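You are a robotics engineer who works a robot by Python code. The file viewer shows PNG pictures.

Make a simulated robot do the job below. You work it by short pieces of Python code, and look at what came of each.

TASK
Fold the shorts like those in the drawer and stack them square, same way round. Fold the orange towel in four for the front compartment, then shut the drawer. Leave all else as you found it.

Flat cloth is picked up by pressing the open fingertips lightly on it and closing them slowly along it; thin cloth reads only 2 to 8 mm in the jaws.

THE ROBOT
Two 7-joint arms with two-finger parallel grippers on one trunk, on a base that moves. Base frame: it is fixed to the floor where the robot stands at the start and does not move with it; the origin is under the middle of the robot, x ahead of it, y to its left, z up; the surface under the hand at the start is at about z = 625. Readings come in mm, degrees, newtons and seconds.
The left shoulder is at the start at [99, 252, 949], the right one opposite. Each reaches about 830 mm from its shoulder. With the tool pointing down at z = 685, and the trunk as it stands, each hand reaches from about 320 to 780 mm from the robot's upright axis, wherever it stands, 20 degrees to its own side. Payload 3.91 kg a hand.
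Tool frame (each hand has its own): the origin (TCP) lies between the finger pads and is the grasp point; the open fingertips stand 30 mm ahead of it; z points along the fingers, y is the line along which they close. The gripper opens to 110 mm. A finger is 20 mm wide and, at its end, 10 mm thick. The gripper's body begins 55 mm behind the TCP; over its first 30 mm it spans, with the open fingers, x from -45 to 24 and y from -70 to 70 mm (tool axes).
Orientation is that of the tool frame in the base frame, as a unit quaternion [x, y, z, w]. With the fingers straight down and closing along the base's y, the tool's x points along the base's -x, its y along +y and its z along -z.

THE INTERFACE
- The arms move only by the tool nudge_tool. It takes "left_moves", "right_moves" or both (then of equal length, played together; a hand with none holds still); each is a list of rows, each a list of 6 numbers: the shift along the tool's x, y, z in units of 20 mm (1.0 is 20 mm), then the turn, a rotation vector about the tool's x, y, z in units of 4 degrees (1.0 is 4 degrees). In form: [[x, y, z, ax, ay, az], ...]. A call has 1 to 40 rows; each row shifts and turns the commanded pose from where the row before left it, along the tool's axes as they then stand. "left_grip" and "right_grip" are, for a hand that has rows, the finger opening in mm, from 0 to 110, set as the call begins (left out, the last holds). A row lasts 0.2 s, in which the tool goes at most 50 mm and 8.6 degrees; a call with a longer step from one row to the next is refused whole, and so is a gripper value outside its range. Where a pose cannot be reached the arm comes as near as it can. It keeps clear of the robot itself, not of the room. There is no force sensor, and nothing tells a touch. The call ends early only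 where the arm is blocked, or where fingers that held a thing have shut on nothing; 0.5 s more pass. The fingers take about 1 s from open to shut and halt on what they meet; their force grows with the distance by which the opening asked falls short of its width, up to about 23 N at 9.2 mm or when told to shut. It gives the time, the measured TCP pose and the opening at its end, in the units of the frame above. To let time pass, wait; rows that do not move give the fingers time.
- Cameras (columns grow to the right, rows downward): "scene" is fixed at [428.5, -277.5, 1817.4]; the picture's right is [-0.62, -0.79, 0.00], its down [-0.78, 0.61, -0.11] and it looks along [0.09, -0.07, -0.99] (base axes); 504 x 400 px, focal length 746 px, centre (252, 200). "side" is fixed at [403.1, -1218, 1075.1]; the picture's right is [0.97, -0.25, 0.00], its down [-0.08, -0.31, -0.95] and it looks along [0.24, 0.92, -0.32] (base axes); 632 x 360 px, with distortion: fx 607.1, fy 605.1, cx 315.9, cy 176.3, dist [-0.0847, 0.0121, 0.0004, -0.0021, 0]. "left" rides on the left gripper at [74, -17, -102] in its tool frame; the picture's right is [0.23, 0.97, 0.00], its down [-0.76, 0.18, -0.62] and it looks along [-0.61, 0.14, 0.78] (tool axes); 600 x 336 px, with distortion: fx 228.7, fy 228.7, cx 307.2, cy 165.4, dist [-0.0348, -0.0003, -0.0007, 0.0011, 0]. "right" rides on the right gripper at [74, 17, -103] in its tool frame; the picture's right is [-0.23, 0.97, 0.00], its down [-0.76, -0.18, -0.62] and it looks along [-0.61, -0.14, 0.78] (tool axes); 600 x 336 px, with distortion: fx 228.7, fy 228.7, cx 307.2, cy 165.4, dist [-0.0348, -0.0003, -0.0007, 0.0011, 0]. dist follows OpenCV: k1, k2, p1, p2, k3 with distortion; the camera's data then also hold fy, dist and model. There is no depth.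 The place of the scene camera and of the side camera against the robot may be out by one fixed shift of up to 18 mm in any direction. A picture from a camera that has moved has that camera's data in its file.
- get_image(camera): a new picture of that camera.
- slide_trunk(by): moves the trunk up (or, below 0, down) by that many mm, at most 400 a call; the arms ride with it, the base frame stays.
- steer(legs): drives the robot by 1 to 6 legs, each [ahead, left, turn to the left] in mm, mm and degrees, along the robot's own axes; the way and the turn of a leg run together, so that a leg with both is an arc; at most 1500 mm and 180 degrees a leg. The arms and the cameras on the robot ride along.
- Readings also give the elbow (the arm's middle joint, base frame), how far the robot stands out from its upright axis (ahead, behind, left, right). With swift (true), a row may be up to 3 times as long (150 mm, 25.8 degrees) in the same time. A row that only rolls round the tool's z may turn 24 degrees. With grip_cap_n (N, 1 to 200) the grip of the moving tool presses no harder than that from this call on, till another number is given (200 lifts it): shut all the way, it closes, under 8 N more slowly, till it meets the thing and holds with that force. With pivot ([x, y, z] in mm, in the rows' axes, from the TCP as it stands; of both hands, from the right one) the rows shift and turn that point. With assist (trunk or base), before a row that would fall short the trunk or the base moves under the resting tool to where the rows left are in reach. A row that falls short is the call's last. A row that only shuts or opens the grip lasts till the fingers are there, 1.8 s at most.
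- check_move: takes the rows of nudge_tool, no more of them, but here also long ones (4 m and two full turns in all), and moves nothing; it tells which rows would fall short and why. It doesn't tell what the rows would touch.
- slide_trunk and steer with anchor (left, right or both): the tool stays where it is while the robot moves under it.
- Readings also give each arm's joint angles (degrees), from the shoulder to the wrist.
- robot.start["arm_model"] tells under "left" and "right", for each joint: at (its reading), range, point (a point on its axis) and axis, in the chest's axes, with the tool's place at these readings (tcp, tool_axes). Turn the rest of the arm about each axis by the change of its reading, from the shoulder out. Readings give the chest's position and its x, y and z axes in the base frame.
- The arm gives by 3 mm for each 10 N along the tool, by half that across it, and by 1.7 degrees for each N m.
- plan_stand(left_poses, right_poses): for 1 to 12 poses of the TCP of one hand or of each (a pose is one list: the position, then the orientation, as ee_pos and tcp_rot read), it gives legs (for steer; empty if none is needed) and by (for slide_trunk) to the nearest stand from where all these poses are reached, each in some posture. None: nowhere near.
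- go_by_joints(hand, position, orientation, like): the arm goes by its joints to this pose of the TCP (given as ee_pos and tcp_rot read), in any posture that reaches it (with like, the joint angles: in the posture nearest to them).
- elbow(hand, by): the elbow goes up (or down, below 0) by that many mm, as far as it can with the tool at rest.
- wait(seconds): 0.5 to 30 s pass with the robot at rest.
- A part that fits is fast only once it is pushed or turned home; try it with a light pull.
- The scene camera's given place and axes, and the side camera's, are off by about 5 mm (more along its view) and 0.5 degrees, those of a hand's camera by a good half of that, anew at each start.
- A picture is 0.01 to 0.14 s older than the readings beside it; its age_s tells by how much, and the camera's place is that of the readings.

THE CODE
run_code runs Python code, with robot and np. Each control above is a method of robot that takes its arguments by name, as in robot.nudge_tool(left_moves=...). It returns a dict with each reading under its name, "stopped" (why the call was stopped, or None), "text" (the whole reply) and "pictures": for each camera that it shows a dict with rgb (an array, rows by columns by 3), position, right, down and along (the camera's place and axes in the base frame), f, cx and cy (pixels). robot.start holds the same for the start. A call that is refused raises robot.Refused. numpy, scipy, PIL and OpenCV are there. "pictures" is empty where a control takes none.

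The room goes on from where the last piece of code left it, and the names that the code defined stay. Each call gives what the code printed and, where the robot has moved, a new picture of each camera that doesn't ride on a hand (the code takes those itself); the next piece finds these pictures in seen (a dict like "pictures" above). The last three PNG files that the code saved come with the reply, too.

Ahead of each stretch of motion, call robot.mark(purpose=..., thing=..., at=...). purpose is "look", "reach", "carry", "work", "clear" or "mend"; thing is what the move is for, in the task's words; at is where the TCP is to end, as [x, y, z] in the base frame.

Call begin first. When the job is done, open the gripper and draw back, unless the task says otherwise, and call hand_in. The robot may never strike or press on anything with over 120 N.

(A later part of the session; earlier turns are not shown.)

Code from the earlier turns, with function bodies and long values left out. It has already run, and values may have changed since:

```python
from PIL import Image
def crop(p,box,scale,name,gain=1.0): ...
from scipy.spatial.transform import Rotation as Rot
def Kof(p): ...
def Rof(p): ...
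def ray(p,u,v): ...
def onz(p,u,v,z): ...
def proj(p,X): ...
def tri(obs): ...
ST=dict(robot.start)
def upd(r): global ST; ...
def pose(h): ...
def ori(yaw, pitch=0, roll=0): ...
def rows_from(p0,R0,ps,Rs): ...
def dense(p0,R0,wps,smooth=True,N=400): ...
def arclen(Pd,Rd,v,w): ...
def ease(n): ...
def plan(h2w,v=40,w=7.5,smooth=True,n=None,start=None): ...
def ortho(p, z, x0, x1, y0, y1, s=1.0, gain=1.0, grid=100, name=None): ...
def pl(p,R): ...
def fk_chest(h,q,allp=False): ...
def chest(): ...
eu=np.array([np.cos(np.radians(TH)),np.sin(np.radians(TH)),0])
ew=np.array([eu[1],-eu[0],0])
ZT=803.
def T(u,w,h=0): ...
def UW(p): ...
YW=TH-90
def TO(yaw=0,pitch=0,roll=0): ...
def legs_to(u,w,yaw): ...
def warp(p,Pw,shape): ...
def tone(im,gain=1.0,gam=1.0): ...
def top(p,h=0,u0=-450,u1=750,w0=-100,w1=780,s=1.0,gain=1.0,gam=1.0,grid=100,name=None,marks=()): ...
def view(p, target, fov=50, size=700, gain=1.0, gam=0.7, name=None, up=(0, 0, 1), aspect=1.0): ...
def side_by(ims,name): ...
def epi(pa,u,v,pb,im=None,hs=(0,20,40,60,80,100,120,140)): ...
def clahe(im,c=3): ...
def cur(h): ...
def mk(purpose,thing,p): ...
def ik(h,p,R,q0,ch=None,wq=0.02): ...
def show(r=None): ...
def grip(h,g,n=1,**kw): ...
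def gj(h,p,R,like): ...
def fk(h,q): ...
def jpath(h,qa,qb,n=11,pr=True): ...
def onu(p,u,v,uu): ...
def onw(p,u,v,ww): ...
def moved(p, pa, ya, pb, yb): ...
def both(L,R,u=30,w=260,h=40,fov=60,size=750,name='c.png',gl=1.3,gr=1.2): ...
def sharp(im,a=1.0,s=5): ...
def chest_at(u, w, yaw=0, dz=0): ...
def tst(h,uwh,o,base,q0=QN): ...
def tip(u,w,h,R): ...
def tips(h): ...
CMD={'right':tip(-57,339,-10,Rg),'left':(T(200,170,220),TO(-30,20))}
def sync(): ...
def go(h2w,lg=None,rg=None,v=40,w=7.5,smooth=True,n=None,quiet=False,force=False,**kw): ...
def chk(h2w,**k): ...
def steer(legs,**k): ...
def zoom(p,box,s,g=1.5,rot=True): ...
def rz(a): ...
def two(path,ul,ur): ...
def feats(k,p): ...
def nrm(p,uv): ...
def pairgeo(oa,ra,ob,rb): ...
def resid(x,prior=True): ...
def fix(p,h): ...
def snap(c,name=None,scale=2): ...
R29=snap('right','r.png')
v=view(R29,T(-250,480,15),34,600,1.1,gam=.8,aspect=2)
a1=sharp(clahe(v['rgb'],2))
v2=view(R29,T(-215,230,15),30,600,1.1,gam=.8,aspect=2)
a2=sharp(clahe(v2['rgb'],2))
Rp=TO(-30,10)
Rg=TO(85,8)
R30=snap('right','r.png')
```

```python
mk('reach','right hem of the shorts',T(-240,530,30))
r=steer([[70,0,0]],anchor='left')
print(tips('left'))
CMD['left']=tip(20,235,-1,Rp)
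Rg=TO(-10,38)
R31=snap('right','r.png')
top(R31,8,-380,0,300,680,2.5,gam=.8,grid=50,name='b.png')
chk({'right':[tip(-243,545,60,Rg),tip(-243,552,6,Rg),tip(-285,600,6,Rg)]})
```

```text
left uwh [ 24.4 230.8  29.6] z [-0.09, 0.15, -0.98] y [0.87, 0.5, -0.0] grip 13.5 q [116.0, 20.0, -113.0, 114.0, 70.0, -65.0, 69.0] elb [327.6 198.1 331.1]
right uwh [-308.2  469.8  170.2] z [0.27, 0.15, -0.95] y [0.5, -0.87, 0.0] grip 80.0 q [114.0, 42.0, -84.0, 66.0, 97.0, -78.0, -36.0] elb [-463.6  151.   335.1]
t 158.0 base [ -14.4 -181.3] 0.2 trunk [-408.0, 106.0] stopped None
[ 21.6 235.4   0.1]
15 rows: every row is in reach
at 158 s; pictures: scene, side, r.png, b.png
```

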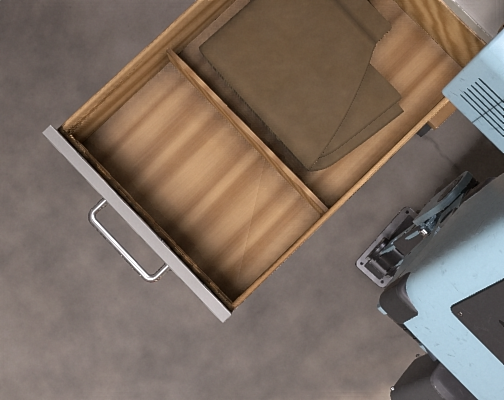

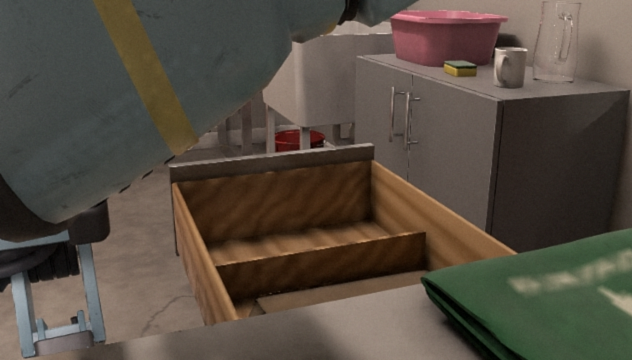

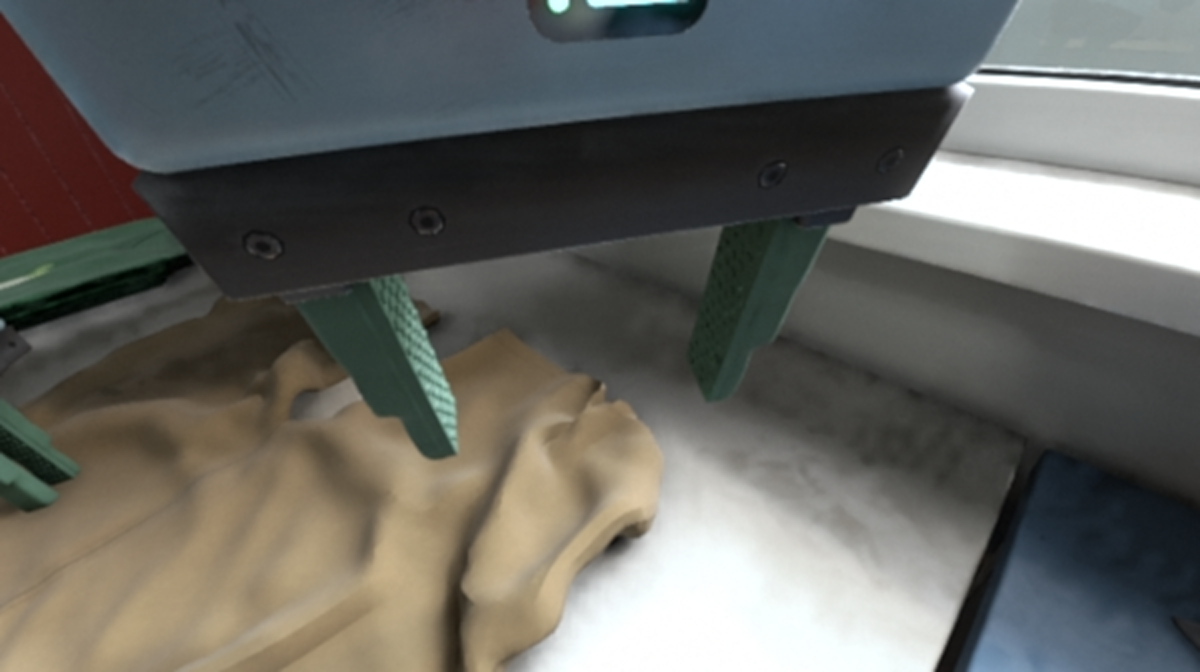

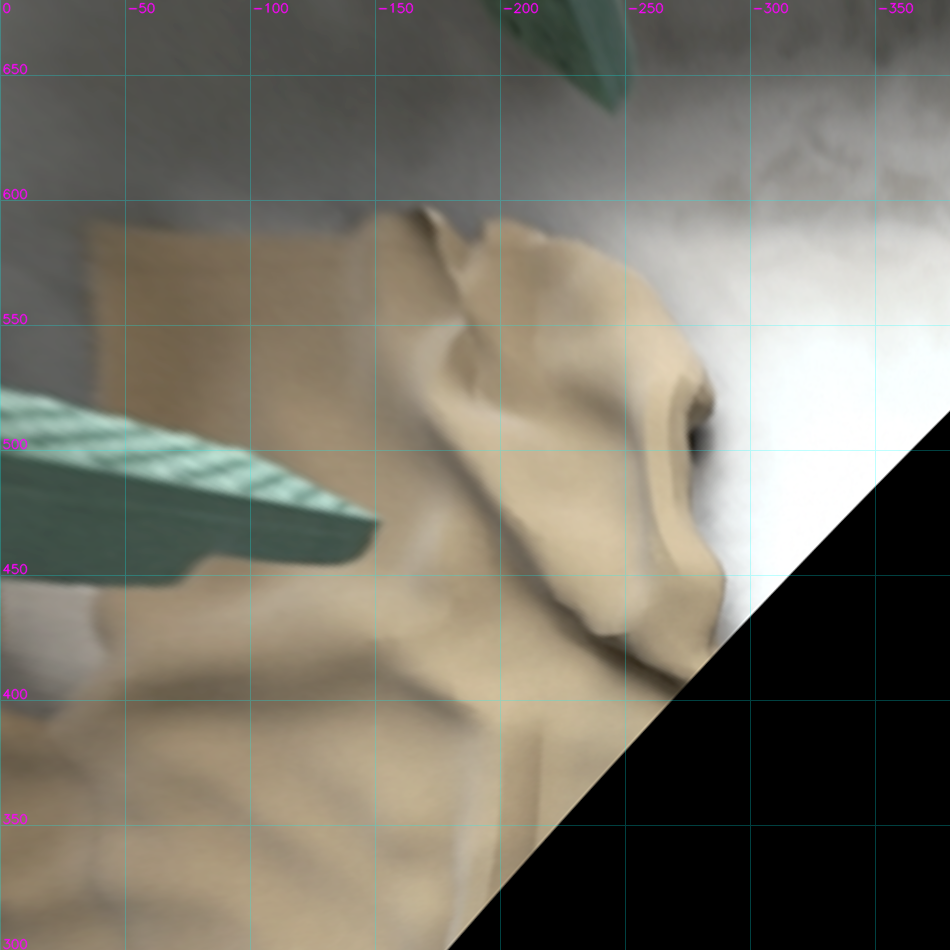

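```python
sync()
mk('work','right hem of the shorts',tip(-272,592,6,Rg)[0])
go({'left':[tip(21,235,-3,Rp)],'right':[tip(-243,530,65,Rg),tip(-236,545,6,Rg)]},rg=22,v=35)
go({'right':[tip(-272,592,6,Rg)]},v=14)
mk('reach','right waist corner of the shorts',T(-260,330,250))
go({'right':[tip(-275,585,55,Rg),(T(-270,380,260),TO(20,0))]},rg=80)
R32=snap('right','r.png')
top(R32,8,-380,0,250,680,2.2,gam=.8,grid=50,name='b.png')
```

```text
left uwh [ 23.6 231.1  29.6] z [-0.09, 0.15, -0.98] y [0.87, 0.5, -0.0] grip 13.5 q [116.0, 20.0, -113.0, 114.0, 70.0, -65.0, 69.0] elb [326.5 199.  330.8]
right uwh [-232.9  528.    34.9] z [-0.11, 0.61, -0.78] y [0.98, 0.17, 0.0] grip 21.8 q [101.0, 28.0, -93.0, 70.0, 44.0, -57.0, 69.0] elb [-396.9  176.8  261. ]
t 161.1 base [ -14.4 -181.2] 0.1 trunk [-408.0, 106.0] stopped None
off cmd {'left': [-0.0, 0.6, 3.1], 'right': [-0.2, 1.2, 5.3]}
left uwh [ 23.5 231.   29.6] z [-0.09, 0.15, -0.98] y [0.87, 0.5, 0.0] grip 13.5 q [116.0, 20.0, -113.0, 113.0, 70.0, -65.0, 69.0] elb [325.7 198.9 331.1]
right uwh [-266.4  572.9   34.6] z [-0.1, 0.61, -0.78] y [0.99, 0.17, 0.01] grip 21.8 q [101.0, 24.0, -90.0, 53.0, 51.0, -50.0, 55.0] elb [-372.9  186.4  258.9]
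t 162.6 base [ -14.4 -181.2] 0.2 trunk [-408.0, 106.0] stopped None
off cmd {'right': [2.4, -0.9, 5.0]}
left uwh [ 23.1 231.3  29.5] z [-0.08, 0.15, -0.99] y [0.87, 0.5, 0.0] grip 13.5 q [116.0, 20.0, -113.0, 114.0, 71.0, -65.0, 69.0] elb [325.7 198.9 331.1]
right uwh [-270.   380.6  259.7] z [-0.0, -0.0, -1.0] y [0.94, -0.34, -0.0] grip 80.5 q [124.0, 41.0, -84.0, 85.0, 95.0, -102.0, 25.0] elb [-461.5  149.   382.9]
t 165.1 base [ -14.4 -181.2] 0.2 trunk [-408.0, 106.0] stopped None
off cmd {'right': [-0.0, 0.6, -0.3]}
at 165 s; pictures: scene, side, r.png, b.png
```

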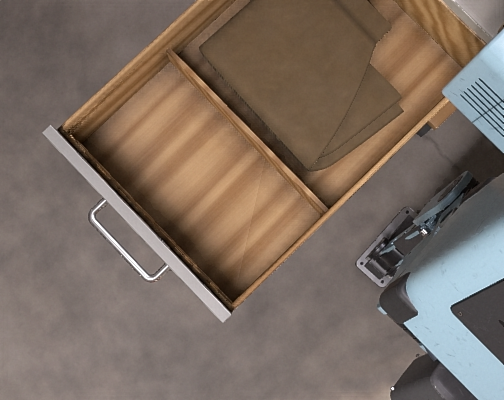

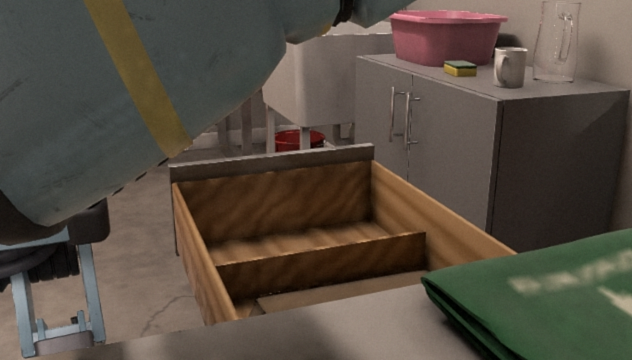

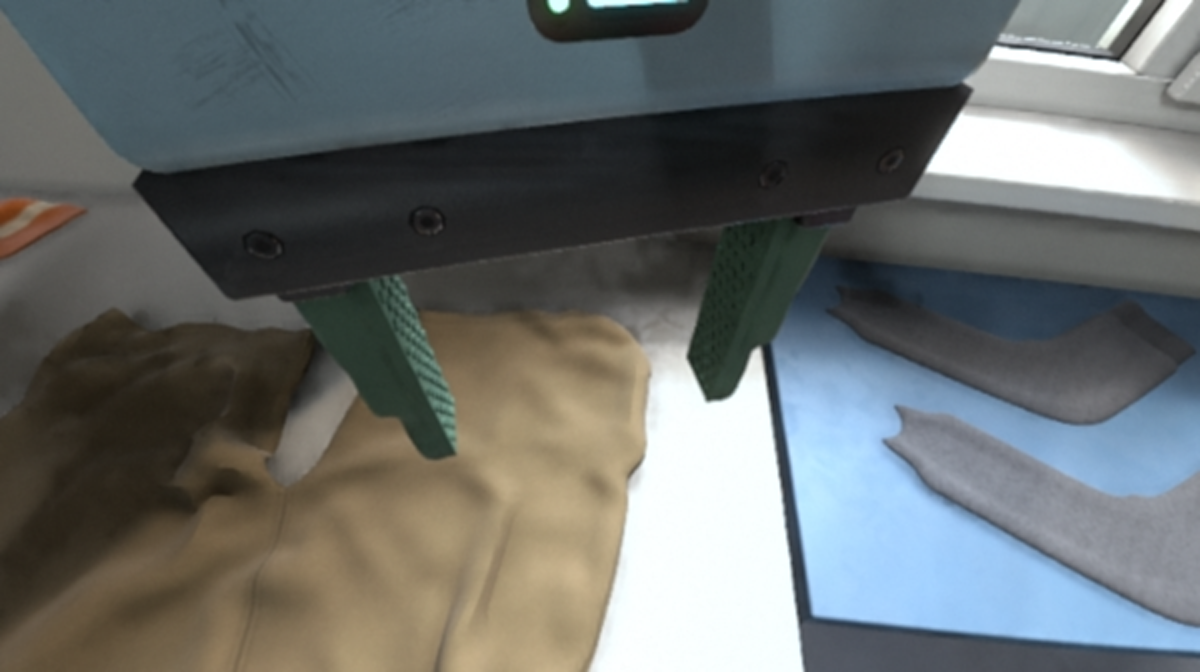

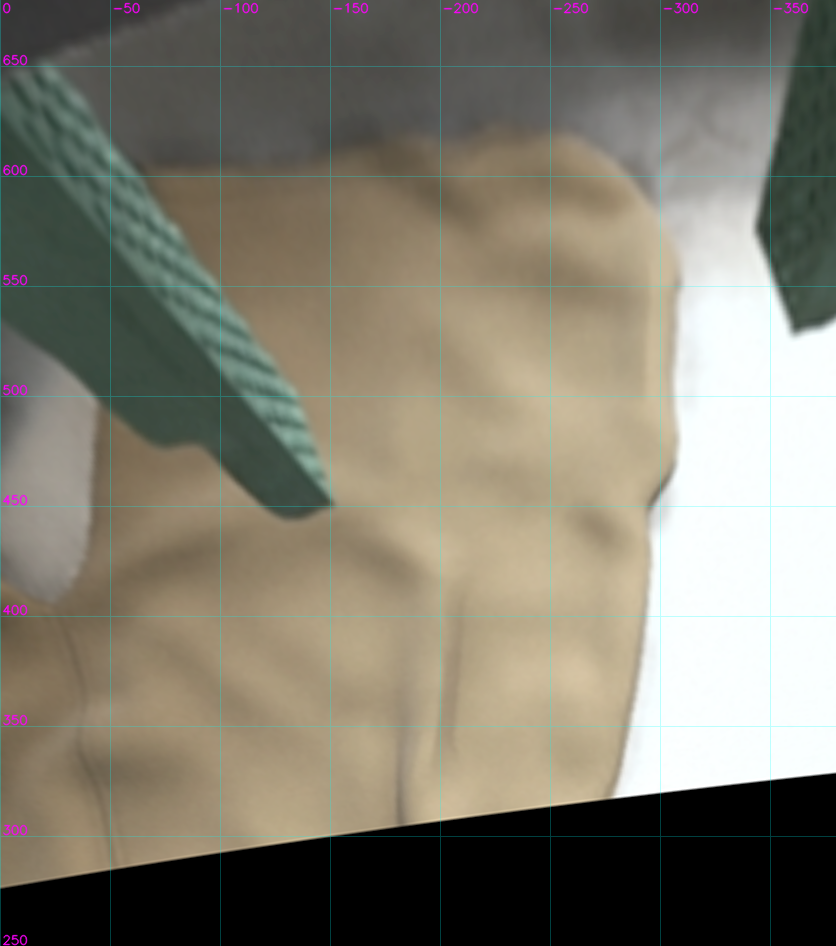

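```python
mk('reach','right waist corner of the shorts',T(-200,170,40))
go({'right':[(T(-235,175,170),TO(75,-2))]},rg=60)
R33=snap('right','r.png')
top(R33,8,-330,-30,60,360,3,gam=.8,grid=50,name='b.png')
```

```text
left uwh [ 23.  231.4  29.5] z [-0.08, 0.15, -0.99] y [0.87, 0.5, 0.0] grip 13.5 q [116.0, 20.0, -113.0, 113.0, 70.0, -65.0, 69.0] elb [325.7 199.  332.1]
right uwh [-234.8  175.2  170.2] z [-0.04, -0.01, -1.0] y [0.25, -0.97, 0.0] grip 60.5 q [113.0, 56.0, -84.0, 135.0, 92.0, -96.0, 4.0] elb [-524.    93.5  338. ]
t 167.4 base [ -14.4 -181.2] 0.2 trunk [-408.0, 106.0] stopped None
off cmd {'right': [0.2, 0.2, 0.2]}
at 167 s; pictures: scene, side, r.png, b.png
```

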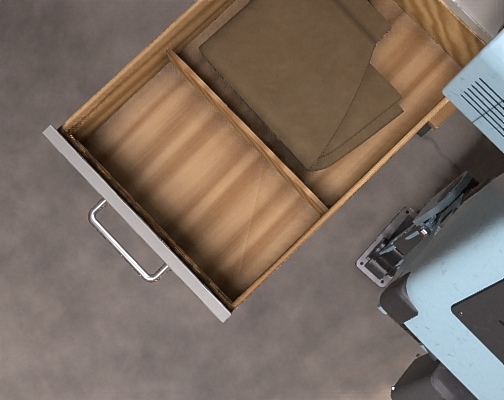

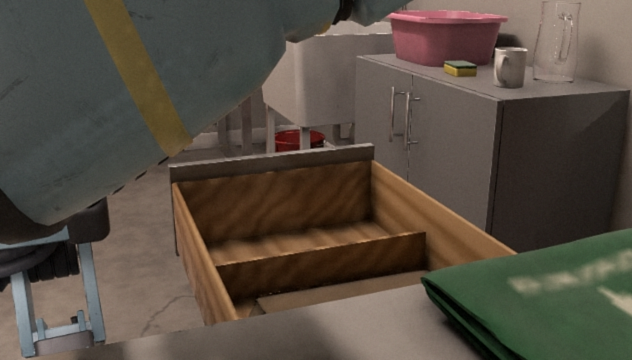

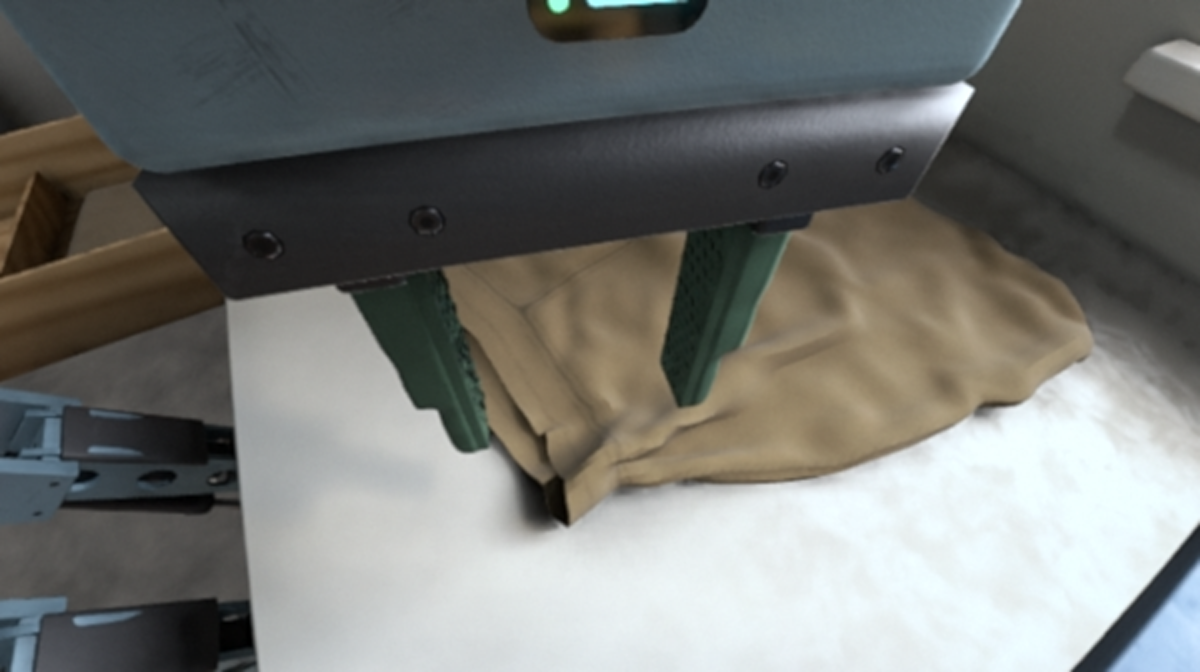

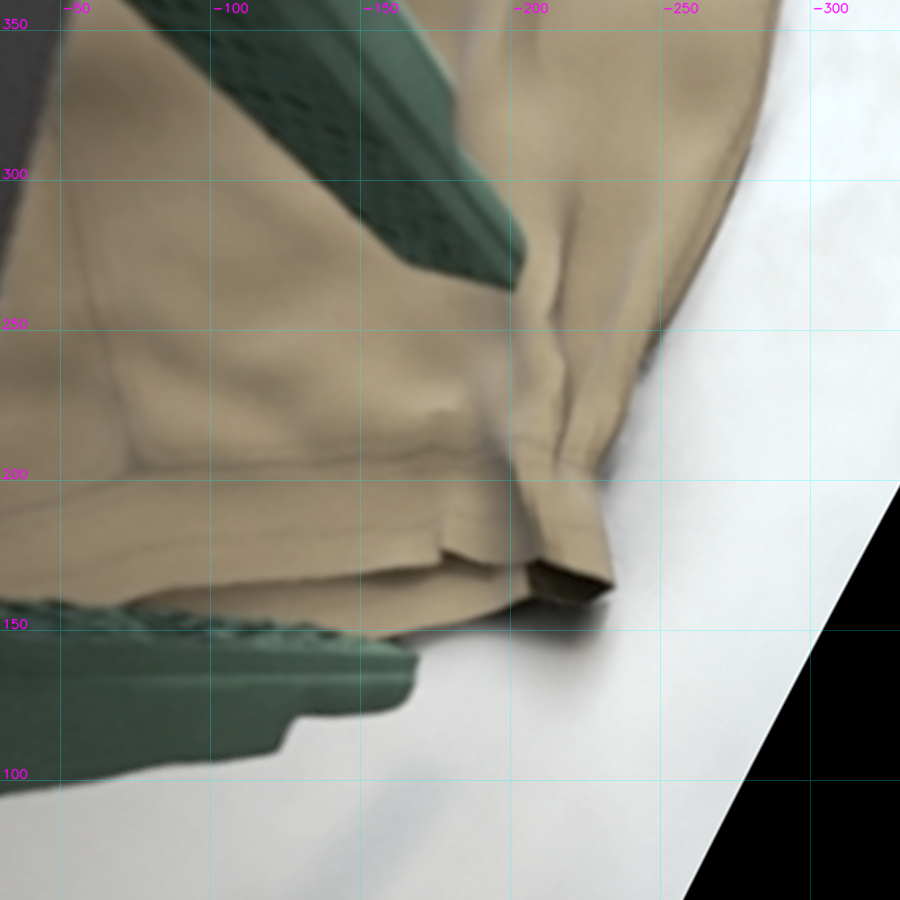

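```python
Rg=TO(88,14)
mk('work','waistband of the shorts',tip(-275,184,4,Rg)[0])
go({'right':[tip(-160,188,50,Rg),tip(-158,188,4.5,Rg)]},rg=14,v=35,quiet=True)
go({'right':[tip(-275,184,4.5,Rg)]},v=18)
mk('clear','shorts',T(-170,200,380))
go({'right':[tip(-280,184,50,Rg),(T(-170,215,380),TO(25,-5))],'left':[tip(25,235,50,Rp),(T(130,215,380),TO(-25,-5))]},rg=110,lg=110)
R34=snap('right');L34=snap('left')
top(L34,5,-380,330,60,660,1.5,gam=.75,grid=50,name='a.png');top(R34,5,-380,330,60,660,1.5,gam=.8,grid=50,name='b.png')
```

```text
left uwh [ 21.3 230.2  29.5] z [-0.09, 0.15, -0.98] y [0.87, 0.5, -0.01] grip 13.5 q [116.0, 20.0, -113.0, 114.0, 71.0, -65.0, 69.0] elb [325.7 198.9 330. ]
right uwh [-278.8  184.9   35.5] z [0.25, 0.02, -0.97] y [0.04, -1.0, -0.01] grip 13.2 q [94.0, 71.0, -91.0, 129.0, 78.0, -65.0, -30.0] elb [-571.9    8.3  292.1]
t 171.1 base [ -14.4 -181.2] 0.2 trunk [-408.0, 106.0] stopped None
off cmd {'right': [3.4, 1.1, 1.9]}
left uwh [129.  215.6 380.4] z [0.03, -0.08, -1.0] y [0.91, 0.42, -0.0] grip 110.0 q [148.0, 34.0, -89.0, 106.0, 125.0, -104.0, 50.0] elb [402.8 123.1 498.1]
right uwh [-169.2  215.4  380.5] z [-0.04, -0.08, -1.0] y [0.91, -0.42, -0.0] grip 109.8 q [145.0, 37.0, -86.0, 107.0, 124.0, -106.0, 51.0] elb [-441.   128.3  485.9]
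t 174.0 base [ -14.4 -181.2] 0.1 trunk [-408.0, 106.0] stopped None
off cmd {'right': [0.8, 0.4, 0.5], 'left': [-1.0, 0.6, 0.4]}
at 174 s; pictures: scene, side, a.png, b.png
```

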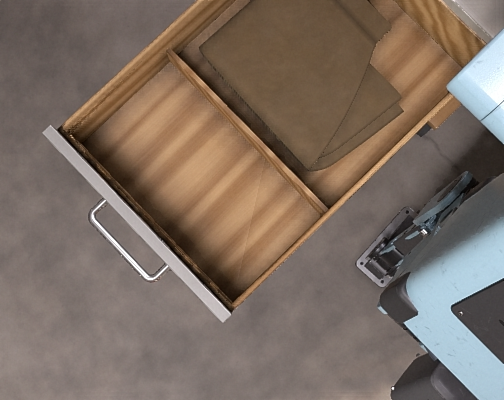

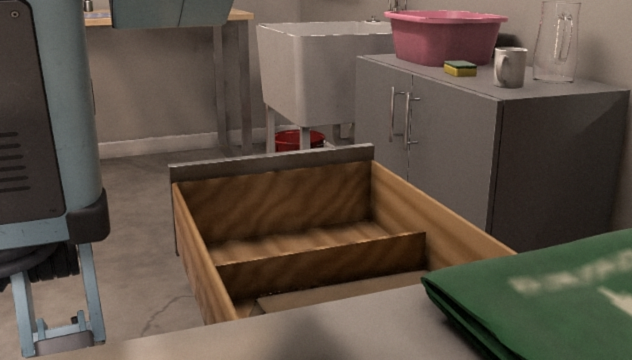

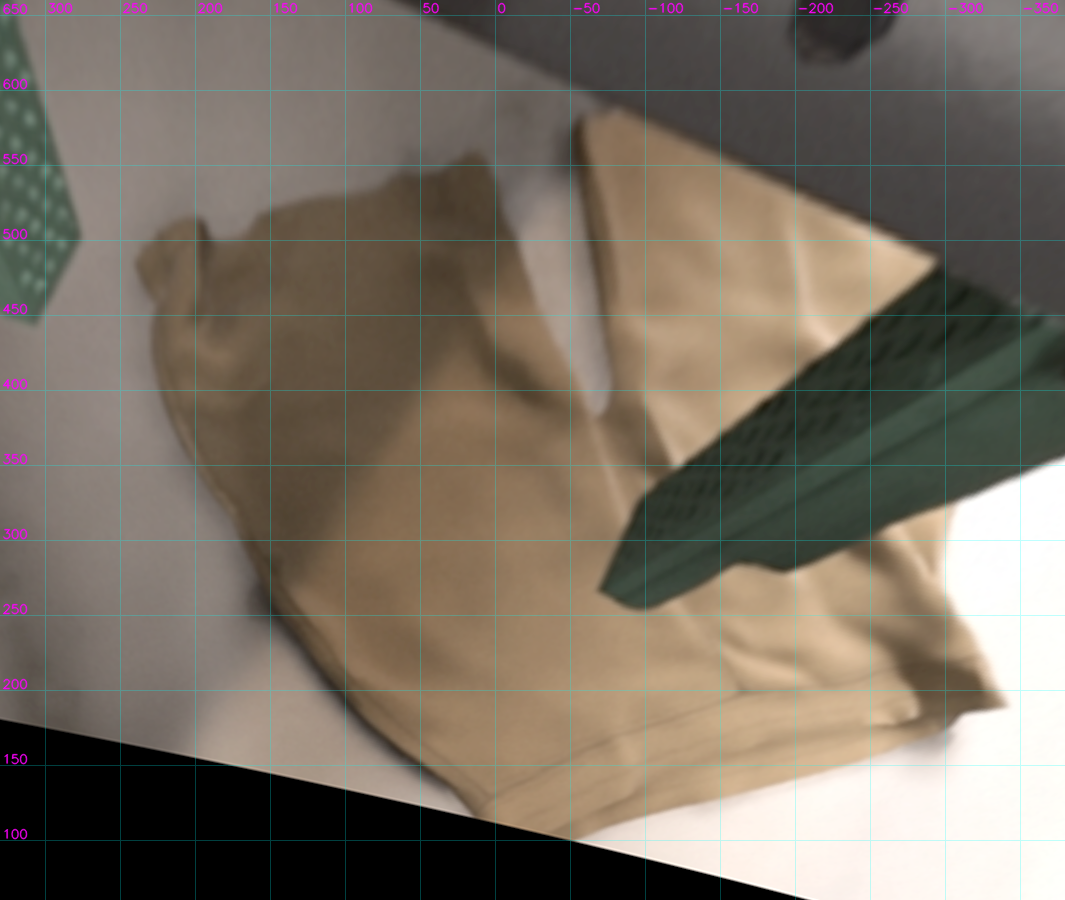

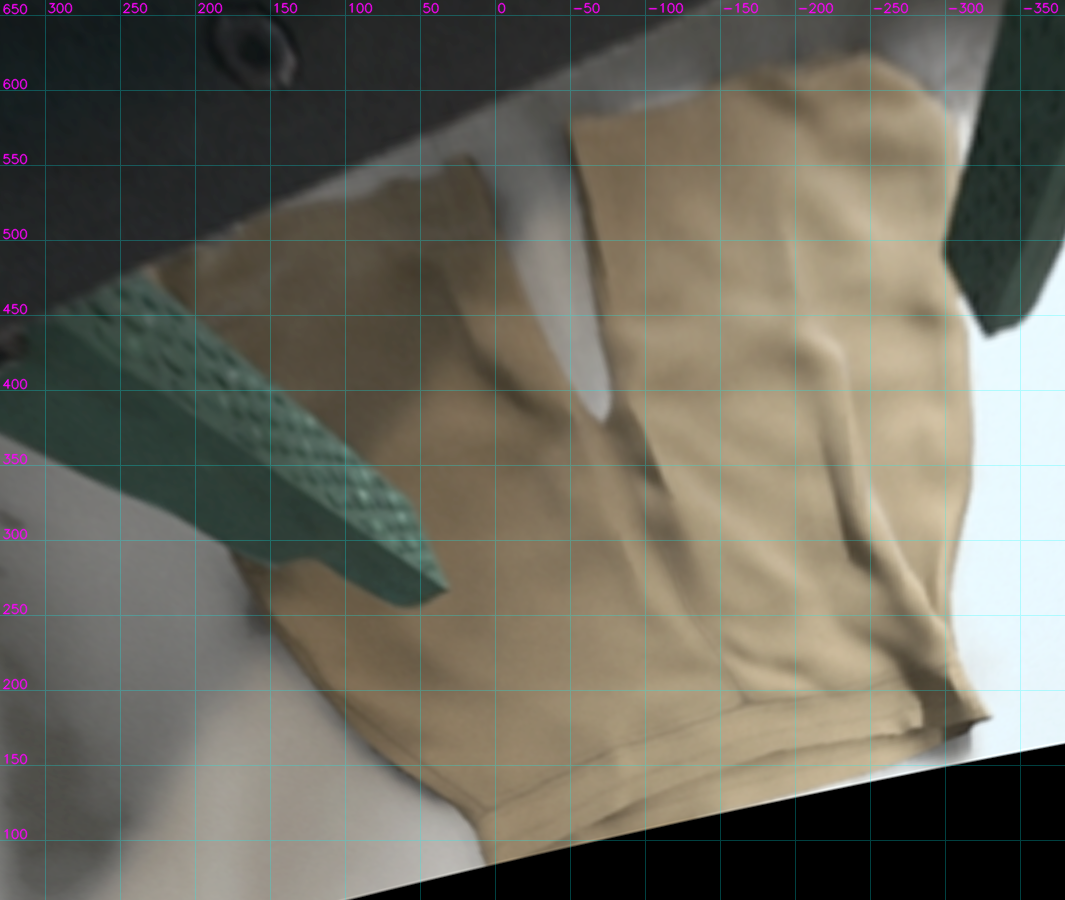

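```python
def base_now():
    b=ST['robot x, y, heading']; x=UW([b[0],b[1],ZT]); return (x[0],x[1],b[2]-YW)
def rel(wps,base):
    # poses as they would lie for the present base, were the base at `base`
    b0=base_now(); Rz=Rot.from_euler('z',b0[2]-base[2],degrees=True); o0=T(b0[0],b0[1]); o1=T(base[0],base[1])
    return [(o0+Rz.apply(p-o1),Rz*R) for p,R in wps]
def vchk(h2w,base):
    a=plan({h:rel(w,base) for h,w in h2w.items()},start=CMD,v=49,w=8.5); n=len(list(a.values())[0])
    r=robot.check_move(**{k:x[:40] for k,x in a.items()}); print(base,n,r['text'][:420])
def ax(deg,roll): return Rot.from_rotvec(np.radians(roll)*(eu*np.sin(np.radians(deg))+ew*np.cos(np.radians(deg))))
print(np.round([ (ax(18,30)*TO()).apply([0,0,1])@eu],2))
for base in[(-15,-235,0),(-40,-215,-10),(-60,-200,-15),(-80,-180,-20)]:
    vchk({'left':[tip(215,470,4,TO(15,20))],'right':[tip(-5,150,4,TO(120,-25))]},base)
    vchk({'left':[tip(100,520,240,ax(18,-15)*TO(15,35))],'right':[tip(-50,170,165,TO(108,10))]},base)
    vchk({'left':[tip(-165,575,25,ax(18,-10)*TO(-10,45))],'right':[tip(-220,215,25,TO(108,48))]},base)
```

```text
[0.5]
(-15, -235, 0) 13 every row is in reach
(-15, -235, 0) 12 every row is in reach
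(-15, -235, 0) 14 left hand would fall short: row 12, 13, 14 (row 12: the arm would meet the robot's body; short by 37.0 mm and 4.0 degrees; no clear posture reaches the last pose from here; it does with the base 100.0 mm ahead and 0.0 to the left and the trunk moved by -150.0; with assist the robot looks for a place from which the rows are in reach)
(-40, -215, -10) 14 right hand would fall short: row 14 (row 14: the arm would meet the robot's body; short by 7.0 mm and 2.0 degrees; another posture of the arm reaches the last pose; with assist the robot looks for a place from which the rows are in reach)
(-40, -215, -10) 13 every row is in reach
(-40, -215, -10) 14 every row is in reach
(-60, -200, -15) 15 right hand would fall short: row 13, 14, 15 (row 13: the arm would meet the robot's body; short by 35.0 mm and 8.0 degrees; no clear posture reaches the last pose from here; it does with the base 71.0 mm ahead and 71.0 to the left; it does with the tool turned by [-9.0, -11.0, 6.0] degrees about the base axes; with assist the robot looks for a place from which the rows are in reach)
(-60, -200, -15) 14 every row is in reach
(-60, -200, -15) 15 every row is in reach
(-80, -180, -20) 16 right hand would fall short: row 12, 13, 14, 15, 16 (row 12: the arm would meet the robot's body; short by 22.0 mm and 5.0 degrees; no clear posture reaches the last pose from here; it does with the base 0.0 mm ahead and 100.0 to the left; it does with the tool turned by [7.0, -28.0, 9.0] degrees about the base axes; with assist the robot looks for a place from which the rows are in reach)
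(-80, -180, -20) 14 every row is in reach
(-80, -180, -20) 15 every row is in reach
at 174 s; pictures: scene, side
```

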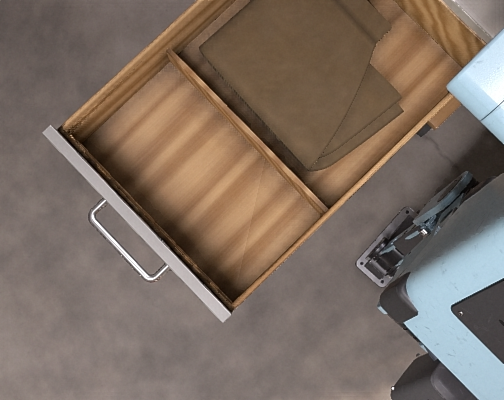

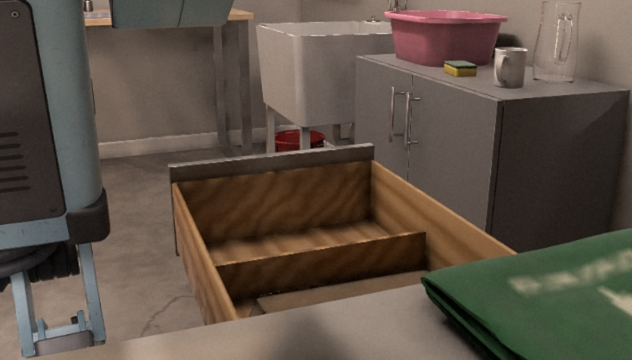

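```python
def drive(u,w,yaw,**k):
    # one arc leg to the given stand
    x,y,hd=ST['robot x, y, heading']; t=T(u,w); d=t[:2]-np.array([x,y]); th=np.radians(YW+yaw-hd)
    c,s=np.cos(np.radians(hd)),np.sin(np.radians(hd)); b=np.array([c*d[0]+s*d[1],-s*d[0]+c*d[1]])
    if abs(th)>1e-4: b=np.linalg.solve(np.array([[np.sin(th),-(1-np.cos(th))],[1-np.cos(th),np.sin(th)]])/th,b)
    return steer([[b[0],b[1],np.degrees(th)]],**k)
mk('reach','left side of the shorts',T(205,460,40))
drive(-32,-228,-9)
go({'left':[(T(205,420,170),TO(12,18))],'right':[(T(-20,145,160),TO(114,-8))]},lg=70,rg=70)
R35=snap('right','r.png');L35=snap('left','l.png')
side_by([top(L35,5,60,320,330,620,2.8,gam=.65,grid=50),top(R35,3,-130,130,20,310,2.8,gam=.8,grid=50)],'b.png')
```

```text
left uwh [ 46.4 188.1 380.1] z [0.05, -0.07, -1.0] y [0.83, 0.56, -0.0] grip 110.0 q [148.0, 35.0, -89.0, 106.0, 125.0, -104.0, 50.0] elb [330.5 139.  498.1]
right uwh [-248.6  141.3  379.3] z [-0.02, -0.08, -1.0] y [0.96, -0.28, -0.0] grip 109.8 q [145.0, 37.0, -86.0, 107.0, 124.0, -106.0, 51.0] elb [-503.8   11.1  485. ]
t 175.6 base [ -33.8 -228.2] -8.6 trunk [-409.0, 105.0] stopped None
left uwh [204.6 420.1 170.8] z [0.06, 0.3, -0.95] y [0.98, -0.2, -0.0] grip 70.0 q [128.0, 50.0, -106.0, 91.0, 81.0, -75.0, 63.0] elb [402.  137.4 383. ]
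right uwh [-20.5 145.2 160.6] z [-0.12, 0.05, -0.99] y [-0.4, -0.91, 0.0] grip 69.8 q [122.0, -2.0, -94.0, 102.0, 92.0, -92.0, -20.0] elb [-303.4  125.8  376. ]
t 179.2 base [ -33.9 -228.3] -8.6 trunk [-409.0, 105.0] stopped None
off cmd {'left': [-0.4, 0.1, 0.8], 'right': [-0.5, 0.2, 0.6]}
at 179 s; pictures: scene, side, r.png, l.png, b.png
```

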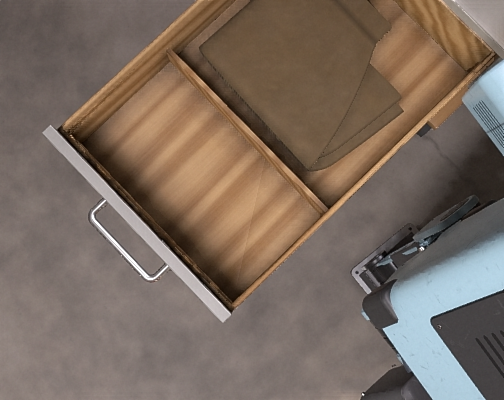

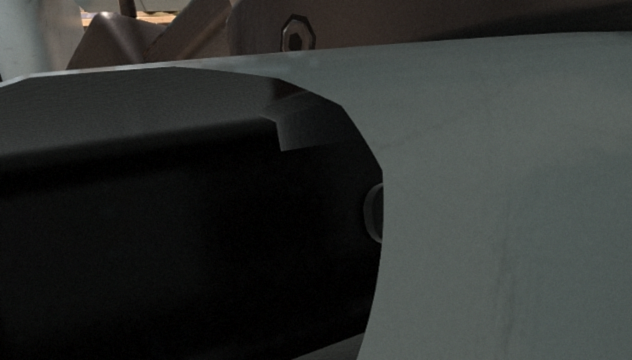

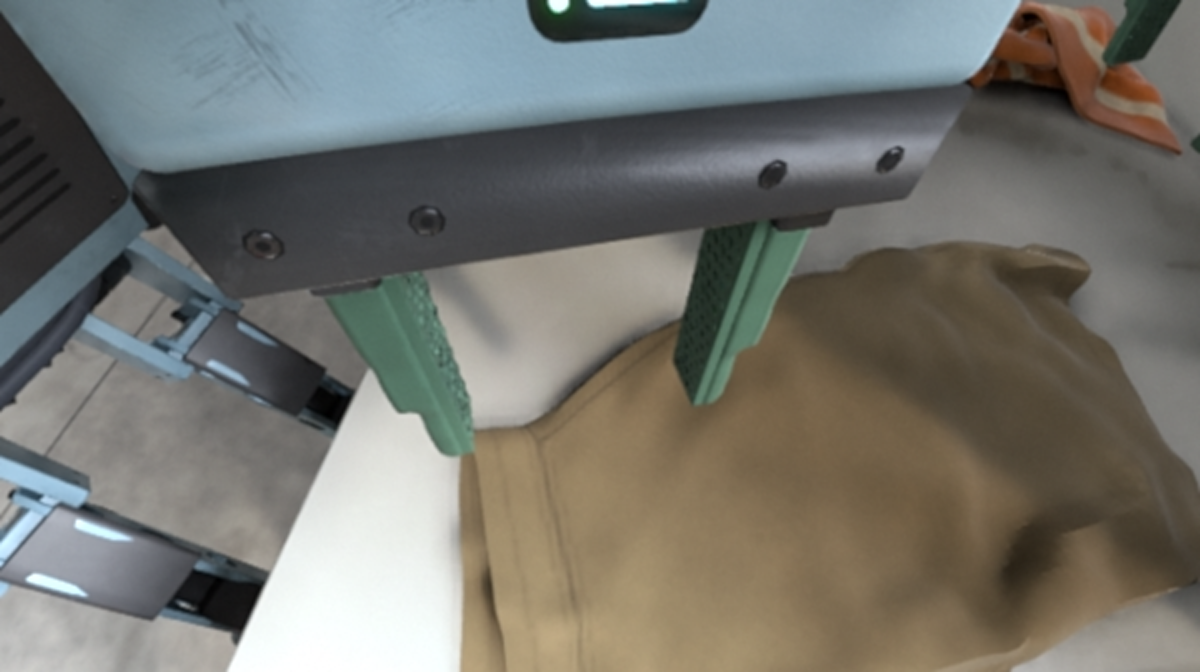

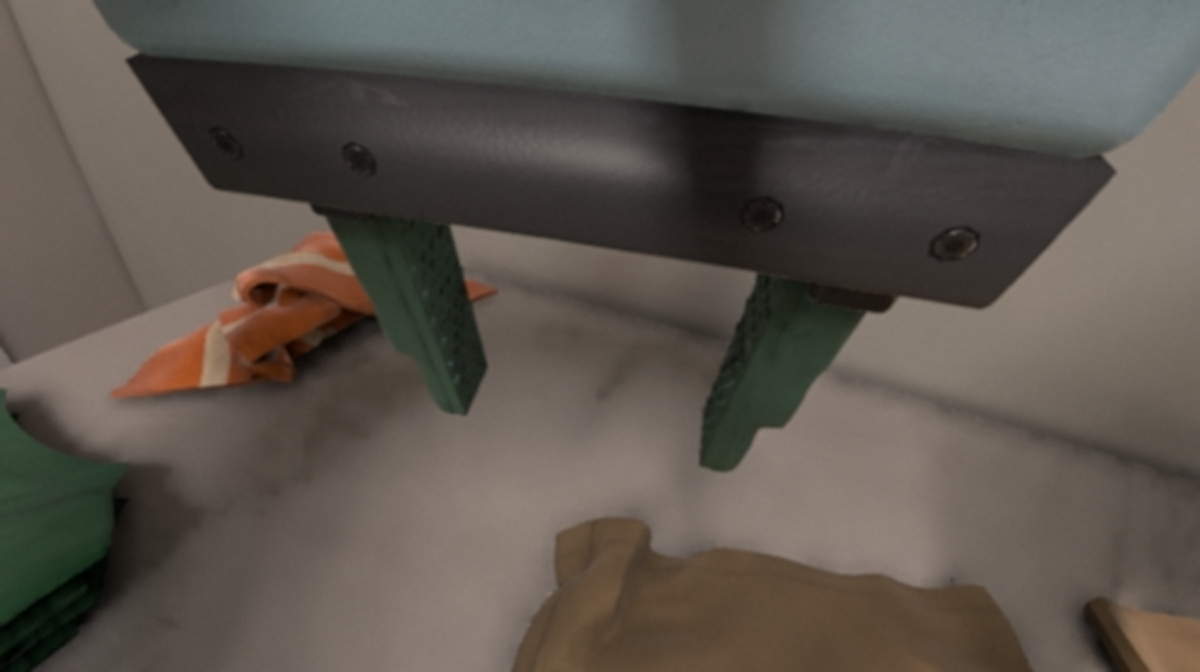

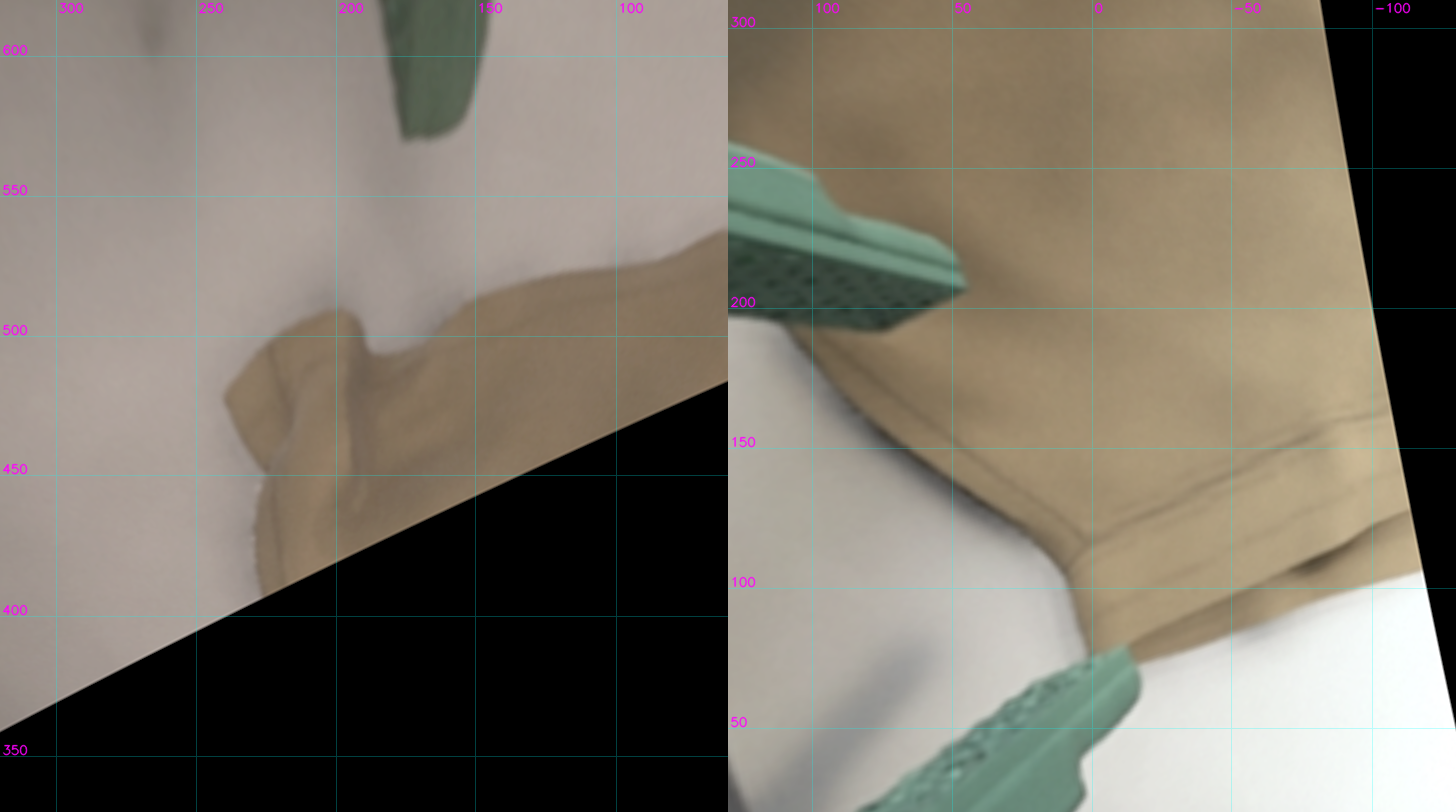

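```python
RA0=TO(114,-15); RB0=TO(-80,14)
RA1=TO(110,12); RB1=ax(20,-8)*Rot.from_rotvec(np.radians(-22)*eu)*TO(-75,0)
def tilt(du,dw,yaw):
    # fingers lean by du deg toward +u and dw deg toward +w, heading yaw
    z=eu*np.tan(np.radians(du))+ew*np.tan(np.radians(dw))+np.array([0,0,-1.]); z/=np.linalg.norm(z)
    axs=np.cross([0,0,-1.],z); n=np.linalg.norm(axs)
    return (Rot.from_rotvec(axs/n*np.arcsin(n)) if n>1e-9 else Rot.identity())*TO(yaw)
RB1=tilt(5,38,-75); RB2=tilt(20,42,-85); RA2=TO(95,48)
chk({'left':[tip(214,425,60,RB0),tip(214,425,0,RB0)],'right':[tip(2,128,60,RA0),tip(2,128,3,RA0)]})
chk({'left':[tip(211,403,3,RB0),tip(-45,495,245,RB1)],'right':[tip(11,148,3,RA0),tip(-150,205,150,RA1)]})
for base in[(-90,-120,-28),(-80,-140,-28),(-70,-130,-33)]:
    vchk({'left':[tip(-45,495,245,RB1),tip(-293,565,30,RB2)],'right':[tip(-150,205,150,RA1),tip(-300,245,25,RA2)]},base)
for uv in [(215,440),(232,625),(70,430),(45,620)]:
    print([np.round(UW(onz(R33,600-uv[0]/2,336-uv[1]/2,z))).tolist() for z in(450,550,650)])
```

```text
16 rows: every row is in reach
24 rows: every row is in reach
(-90, -120, -28) 17 every row is in reach
(-80, -140, -28) 17 every row is in reach
(-70, -130, -33) 17 every row is in reach
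[[205.0, -220.0, -353.0], [125.0, -163.0, -253.0], [45.0, -106.0, -153.0]]
[[-67.0, -213.0, -353.0], [-104.0, -157.0, -253.0], [-141.0, -101.0, -153.0]]
[[329.0, -431.0, -353.0], [230.0, -340.0, -253.0], [130.0, -249.0, -153.0]]
[[41.0, -430.0, -353.0], [-13.0, -340.0, -253.0], [-67.0, -249.0, -153.0]]
at 179 s; pictures: scene, side
```

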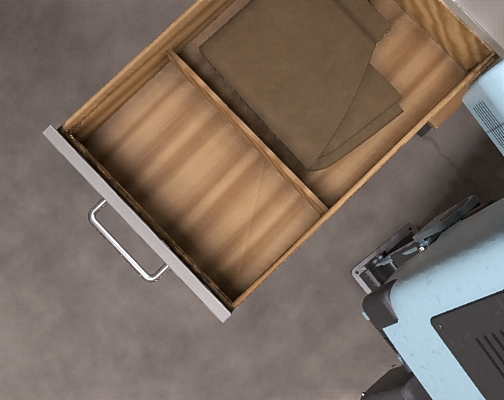

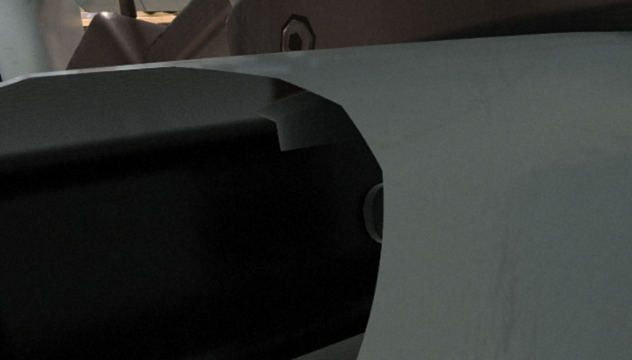

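```python
mk('reach','left side of the shorts',tip(214,425,0,RB0)[0])
go({'left':[tip(214,425,60,RB0),tip(214,425,-2.5,RB0)],'right':[tip(2,128,60,RA0),tip(2,128,2.5,RA0)]},lg=50,rg=50,v=30)
snap('left','a.png');snap('right','b.png')
```

```text
left uwh [220.9 423.7  28. ] z [-0.23, 0.04, -0.97] y [0.18, 0.98, 0.0] grip 50.0 q [107.0, 46.0, -100.0, 68.0, 102.0, -64.0, -54.0] elb [387.3 146.6 301.9]
right uwh [  9.2 124.5  34.1] z [-0.23, 0.1, -0.97] y [-0.4, -0.92, -0.0] grip 49.8 q [112.0, -13.0, -109.0, 94.0, 82.0, -86.0, -14.0] elb [-238.5  122.6  314.9]
t 182.8 base [ -33.9 -228.3] -8.6 trunk [-409.0, 105.0] stopped None
off cmd {'left': [-0.2, -0.0, 1.4], 'right': [0.1, -0.4, 2.6]}
at 183 s; pictures: scene, side, a.png, b.png
```

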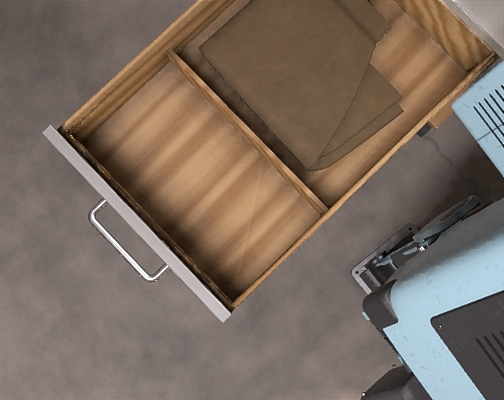

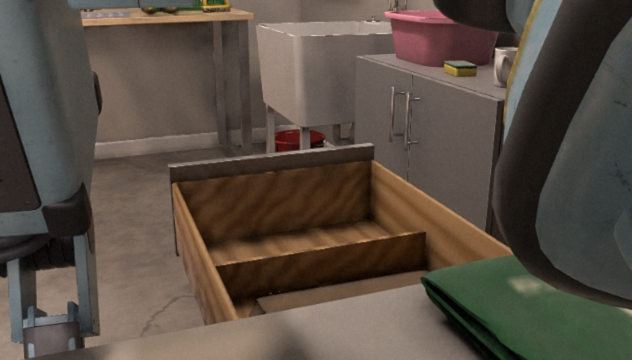

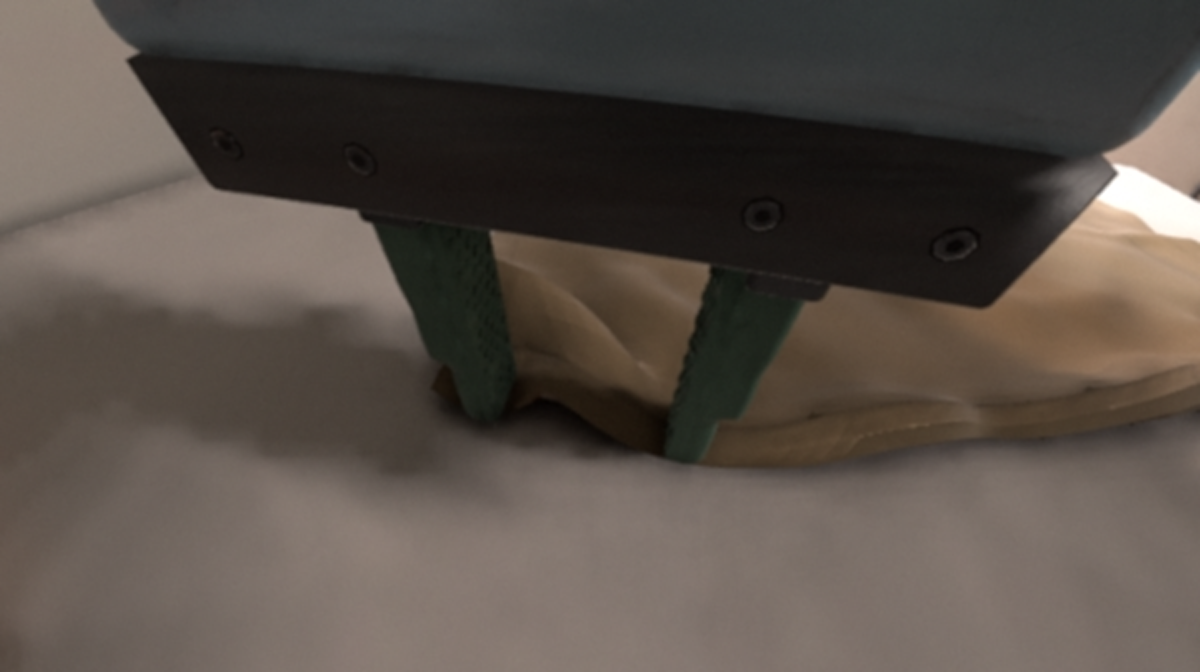

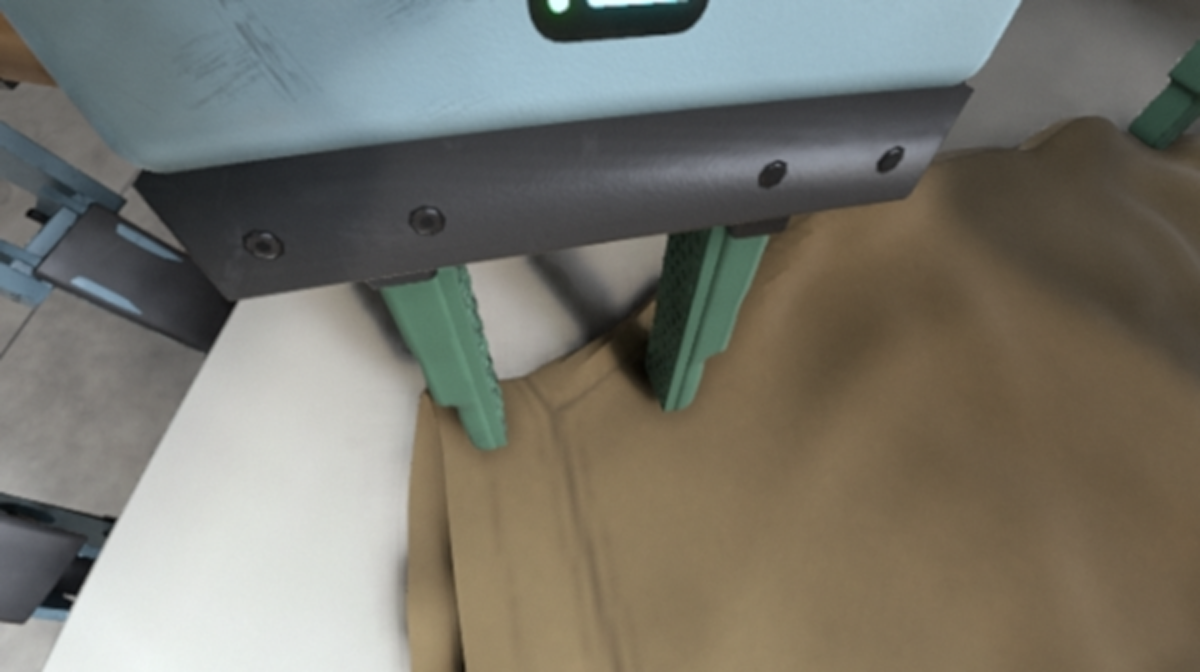

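```python
mk('work','shorts',tip(-45,495,245,RB1)[0])
go({'right':[tip(10,147,2.5,RA0)]},rg=0,n=3,quiet=True)
go({'left':[tip(210,404,-3.5,RB0)]},lg=0,n=3,quiet=True)
print(ST['left_grip_width'],ST['right_grip_width'])
if max(ST['left_grip_width'],ST['right_grip_width'])>9: grip(['left','right'],0)
snap('left','a.png');snap('right','b.png')
```

```text
7.0 7.5
at 186 s; pictures: scene, side, a.png, b.png
```

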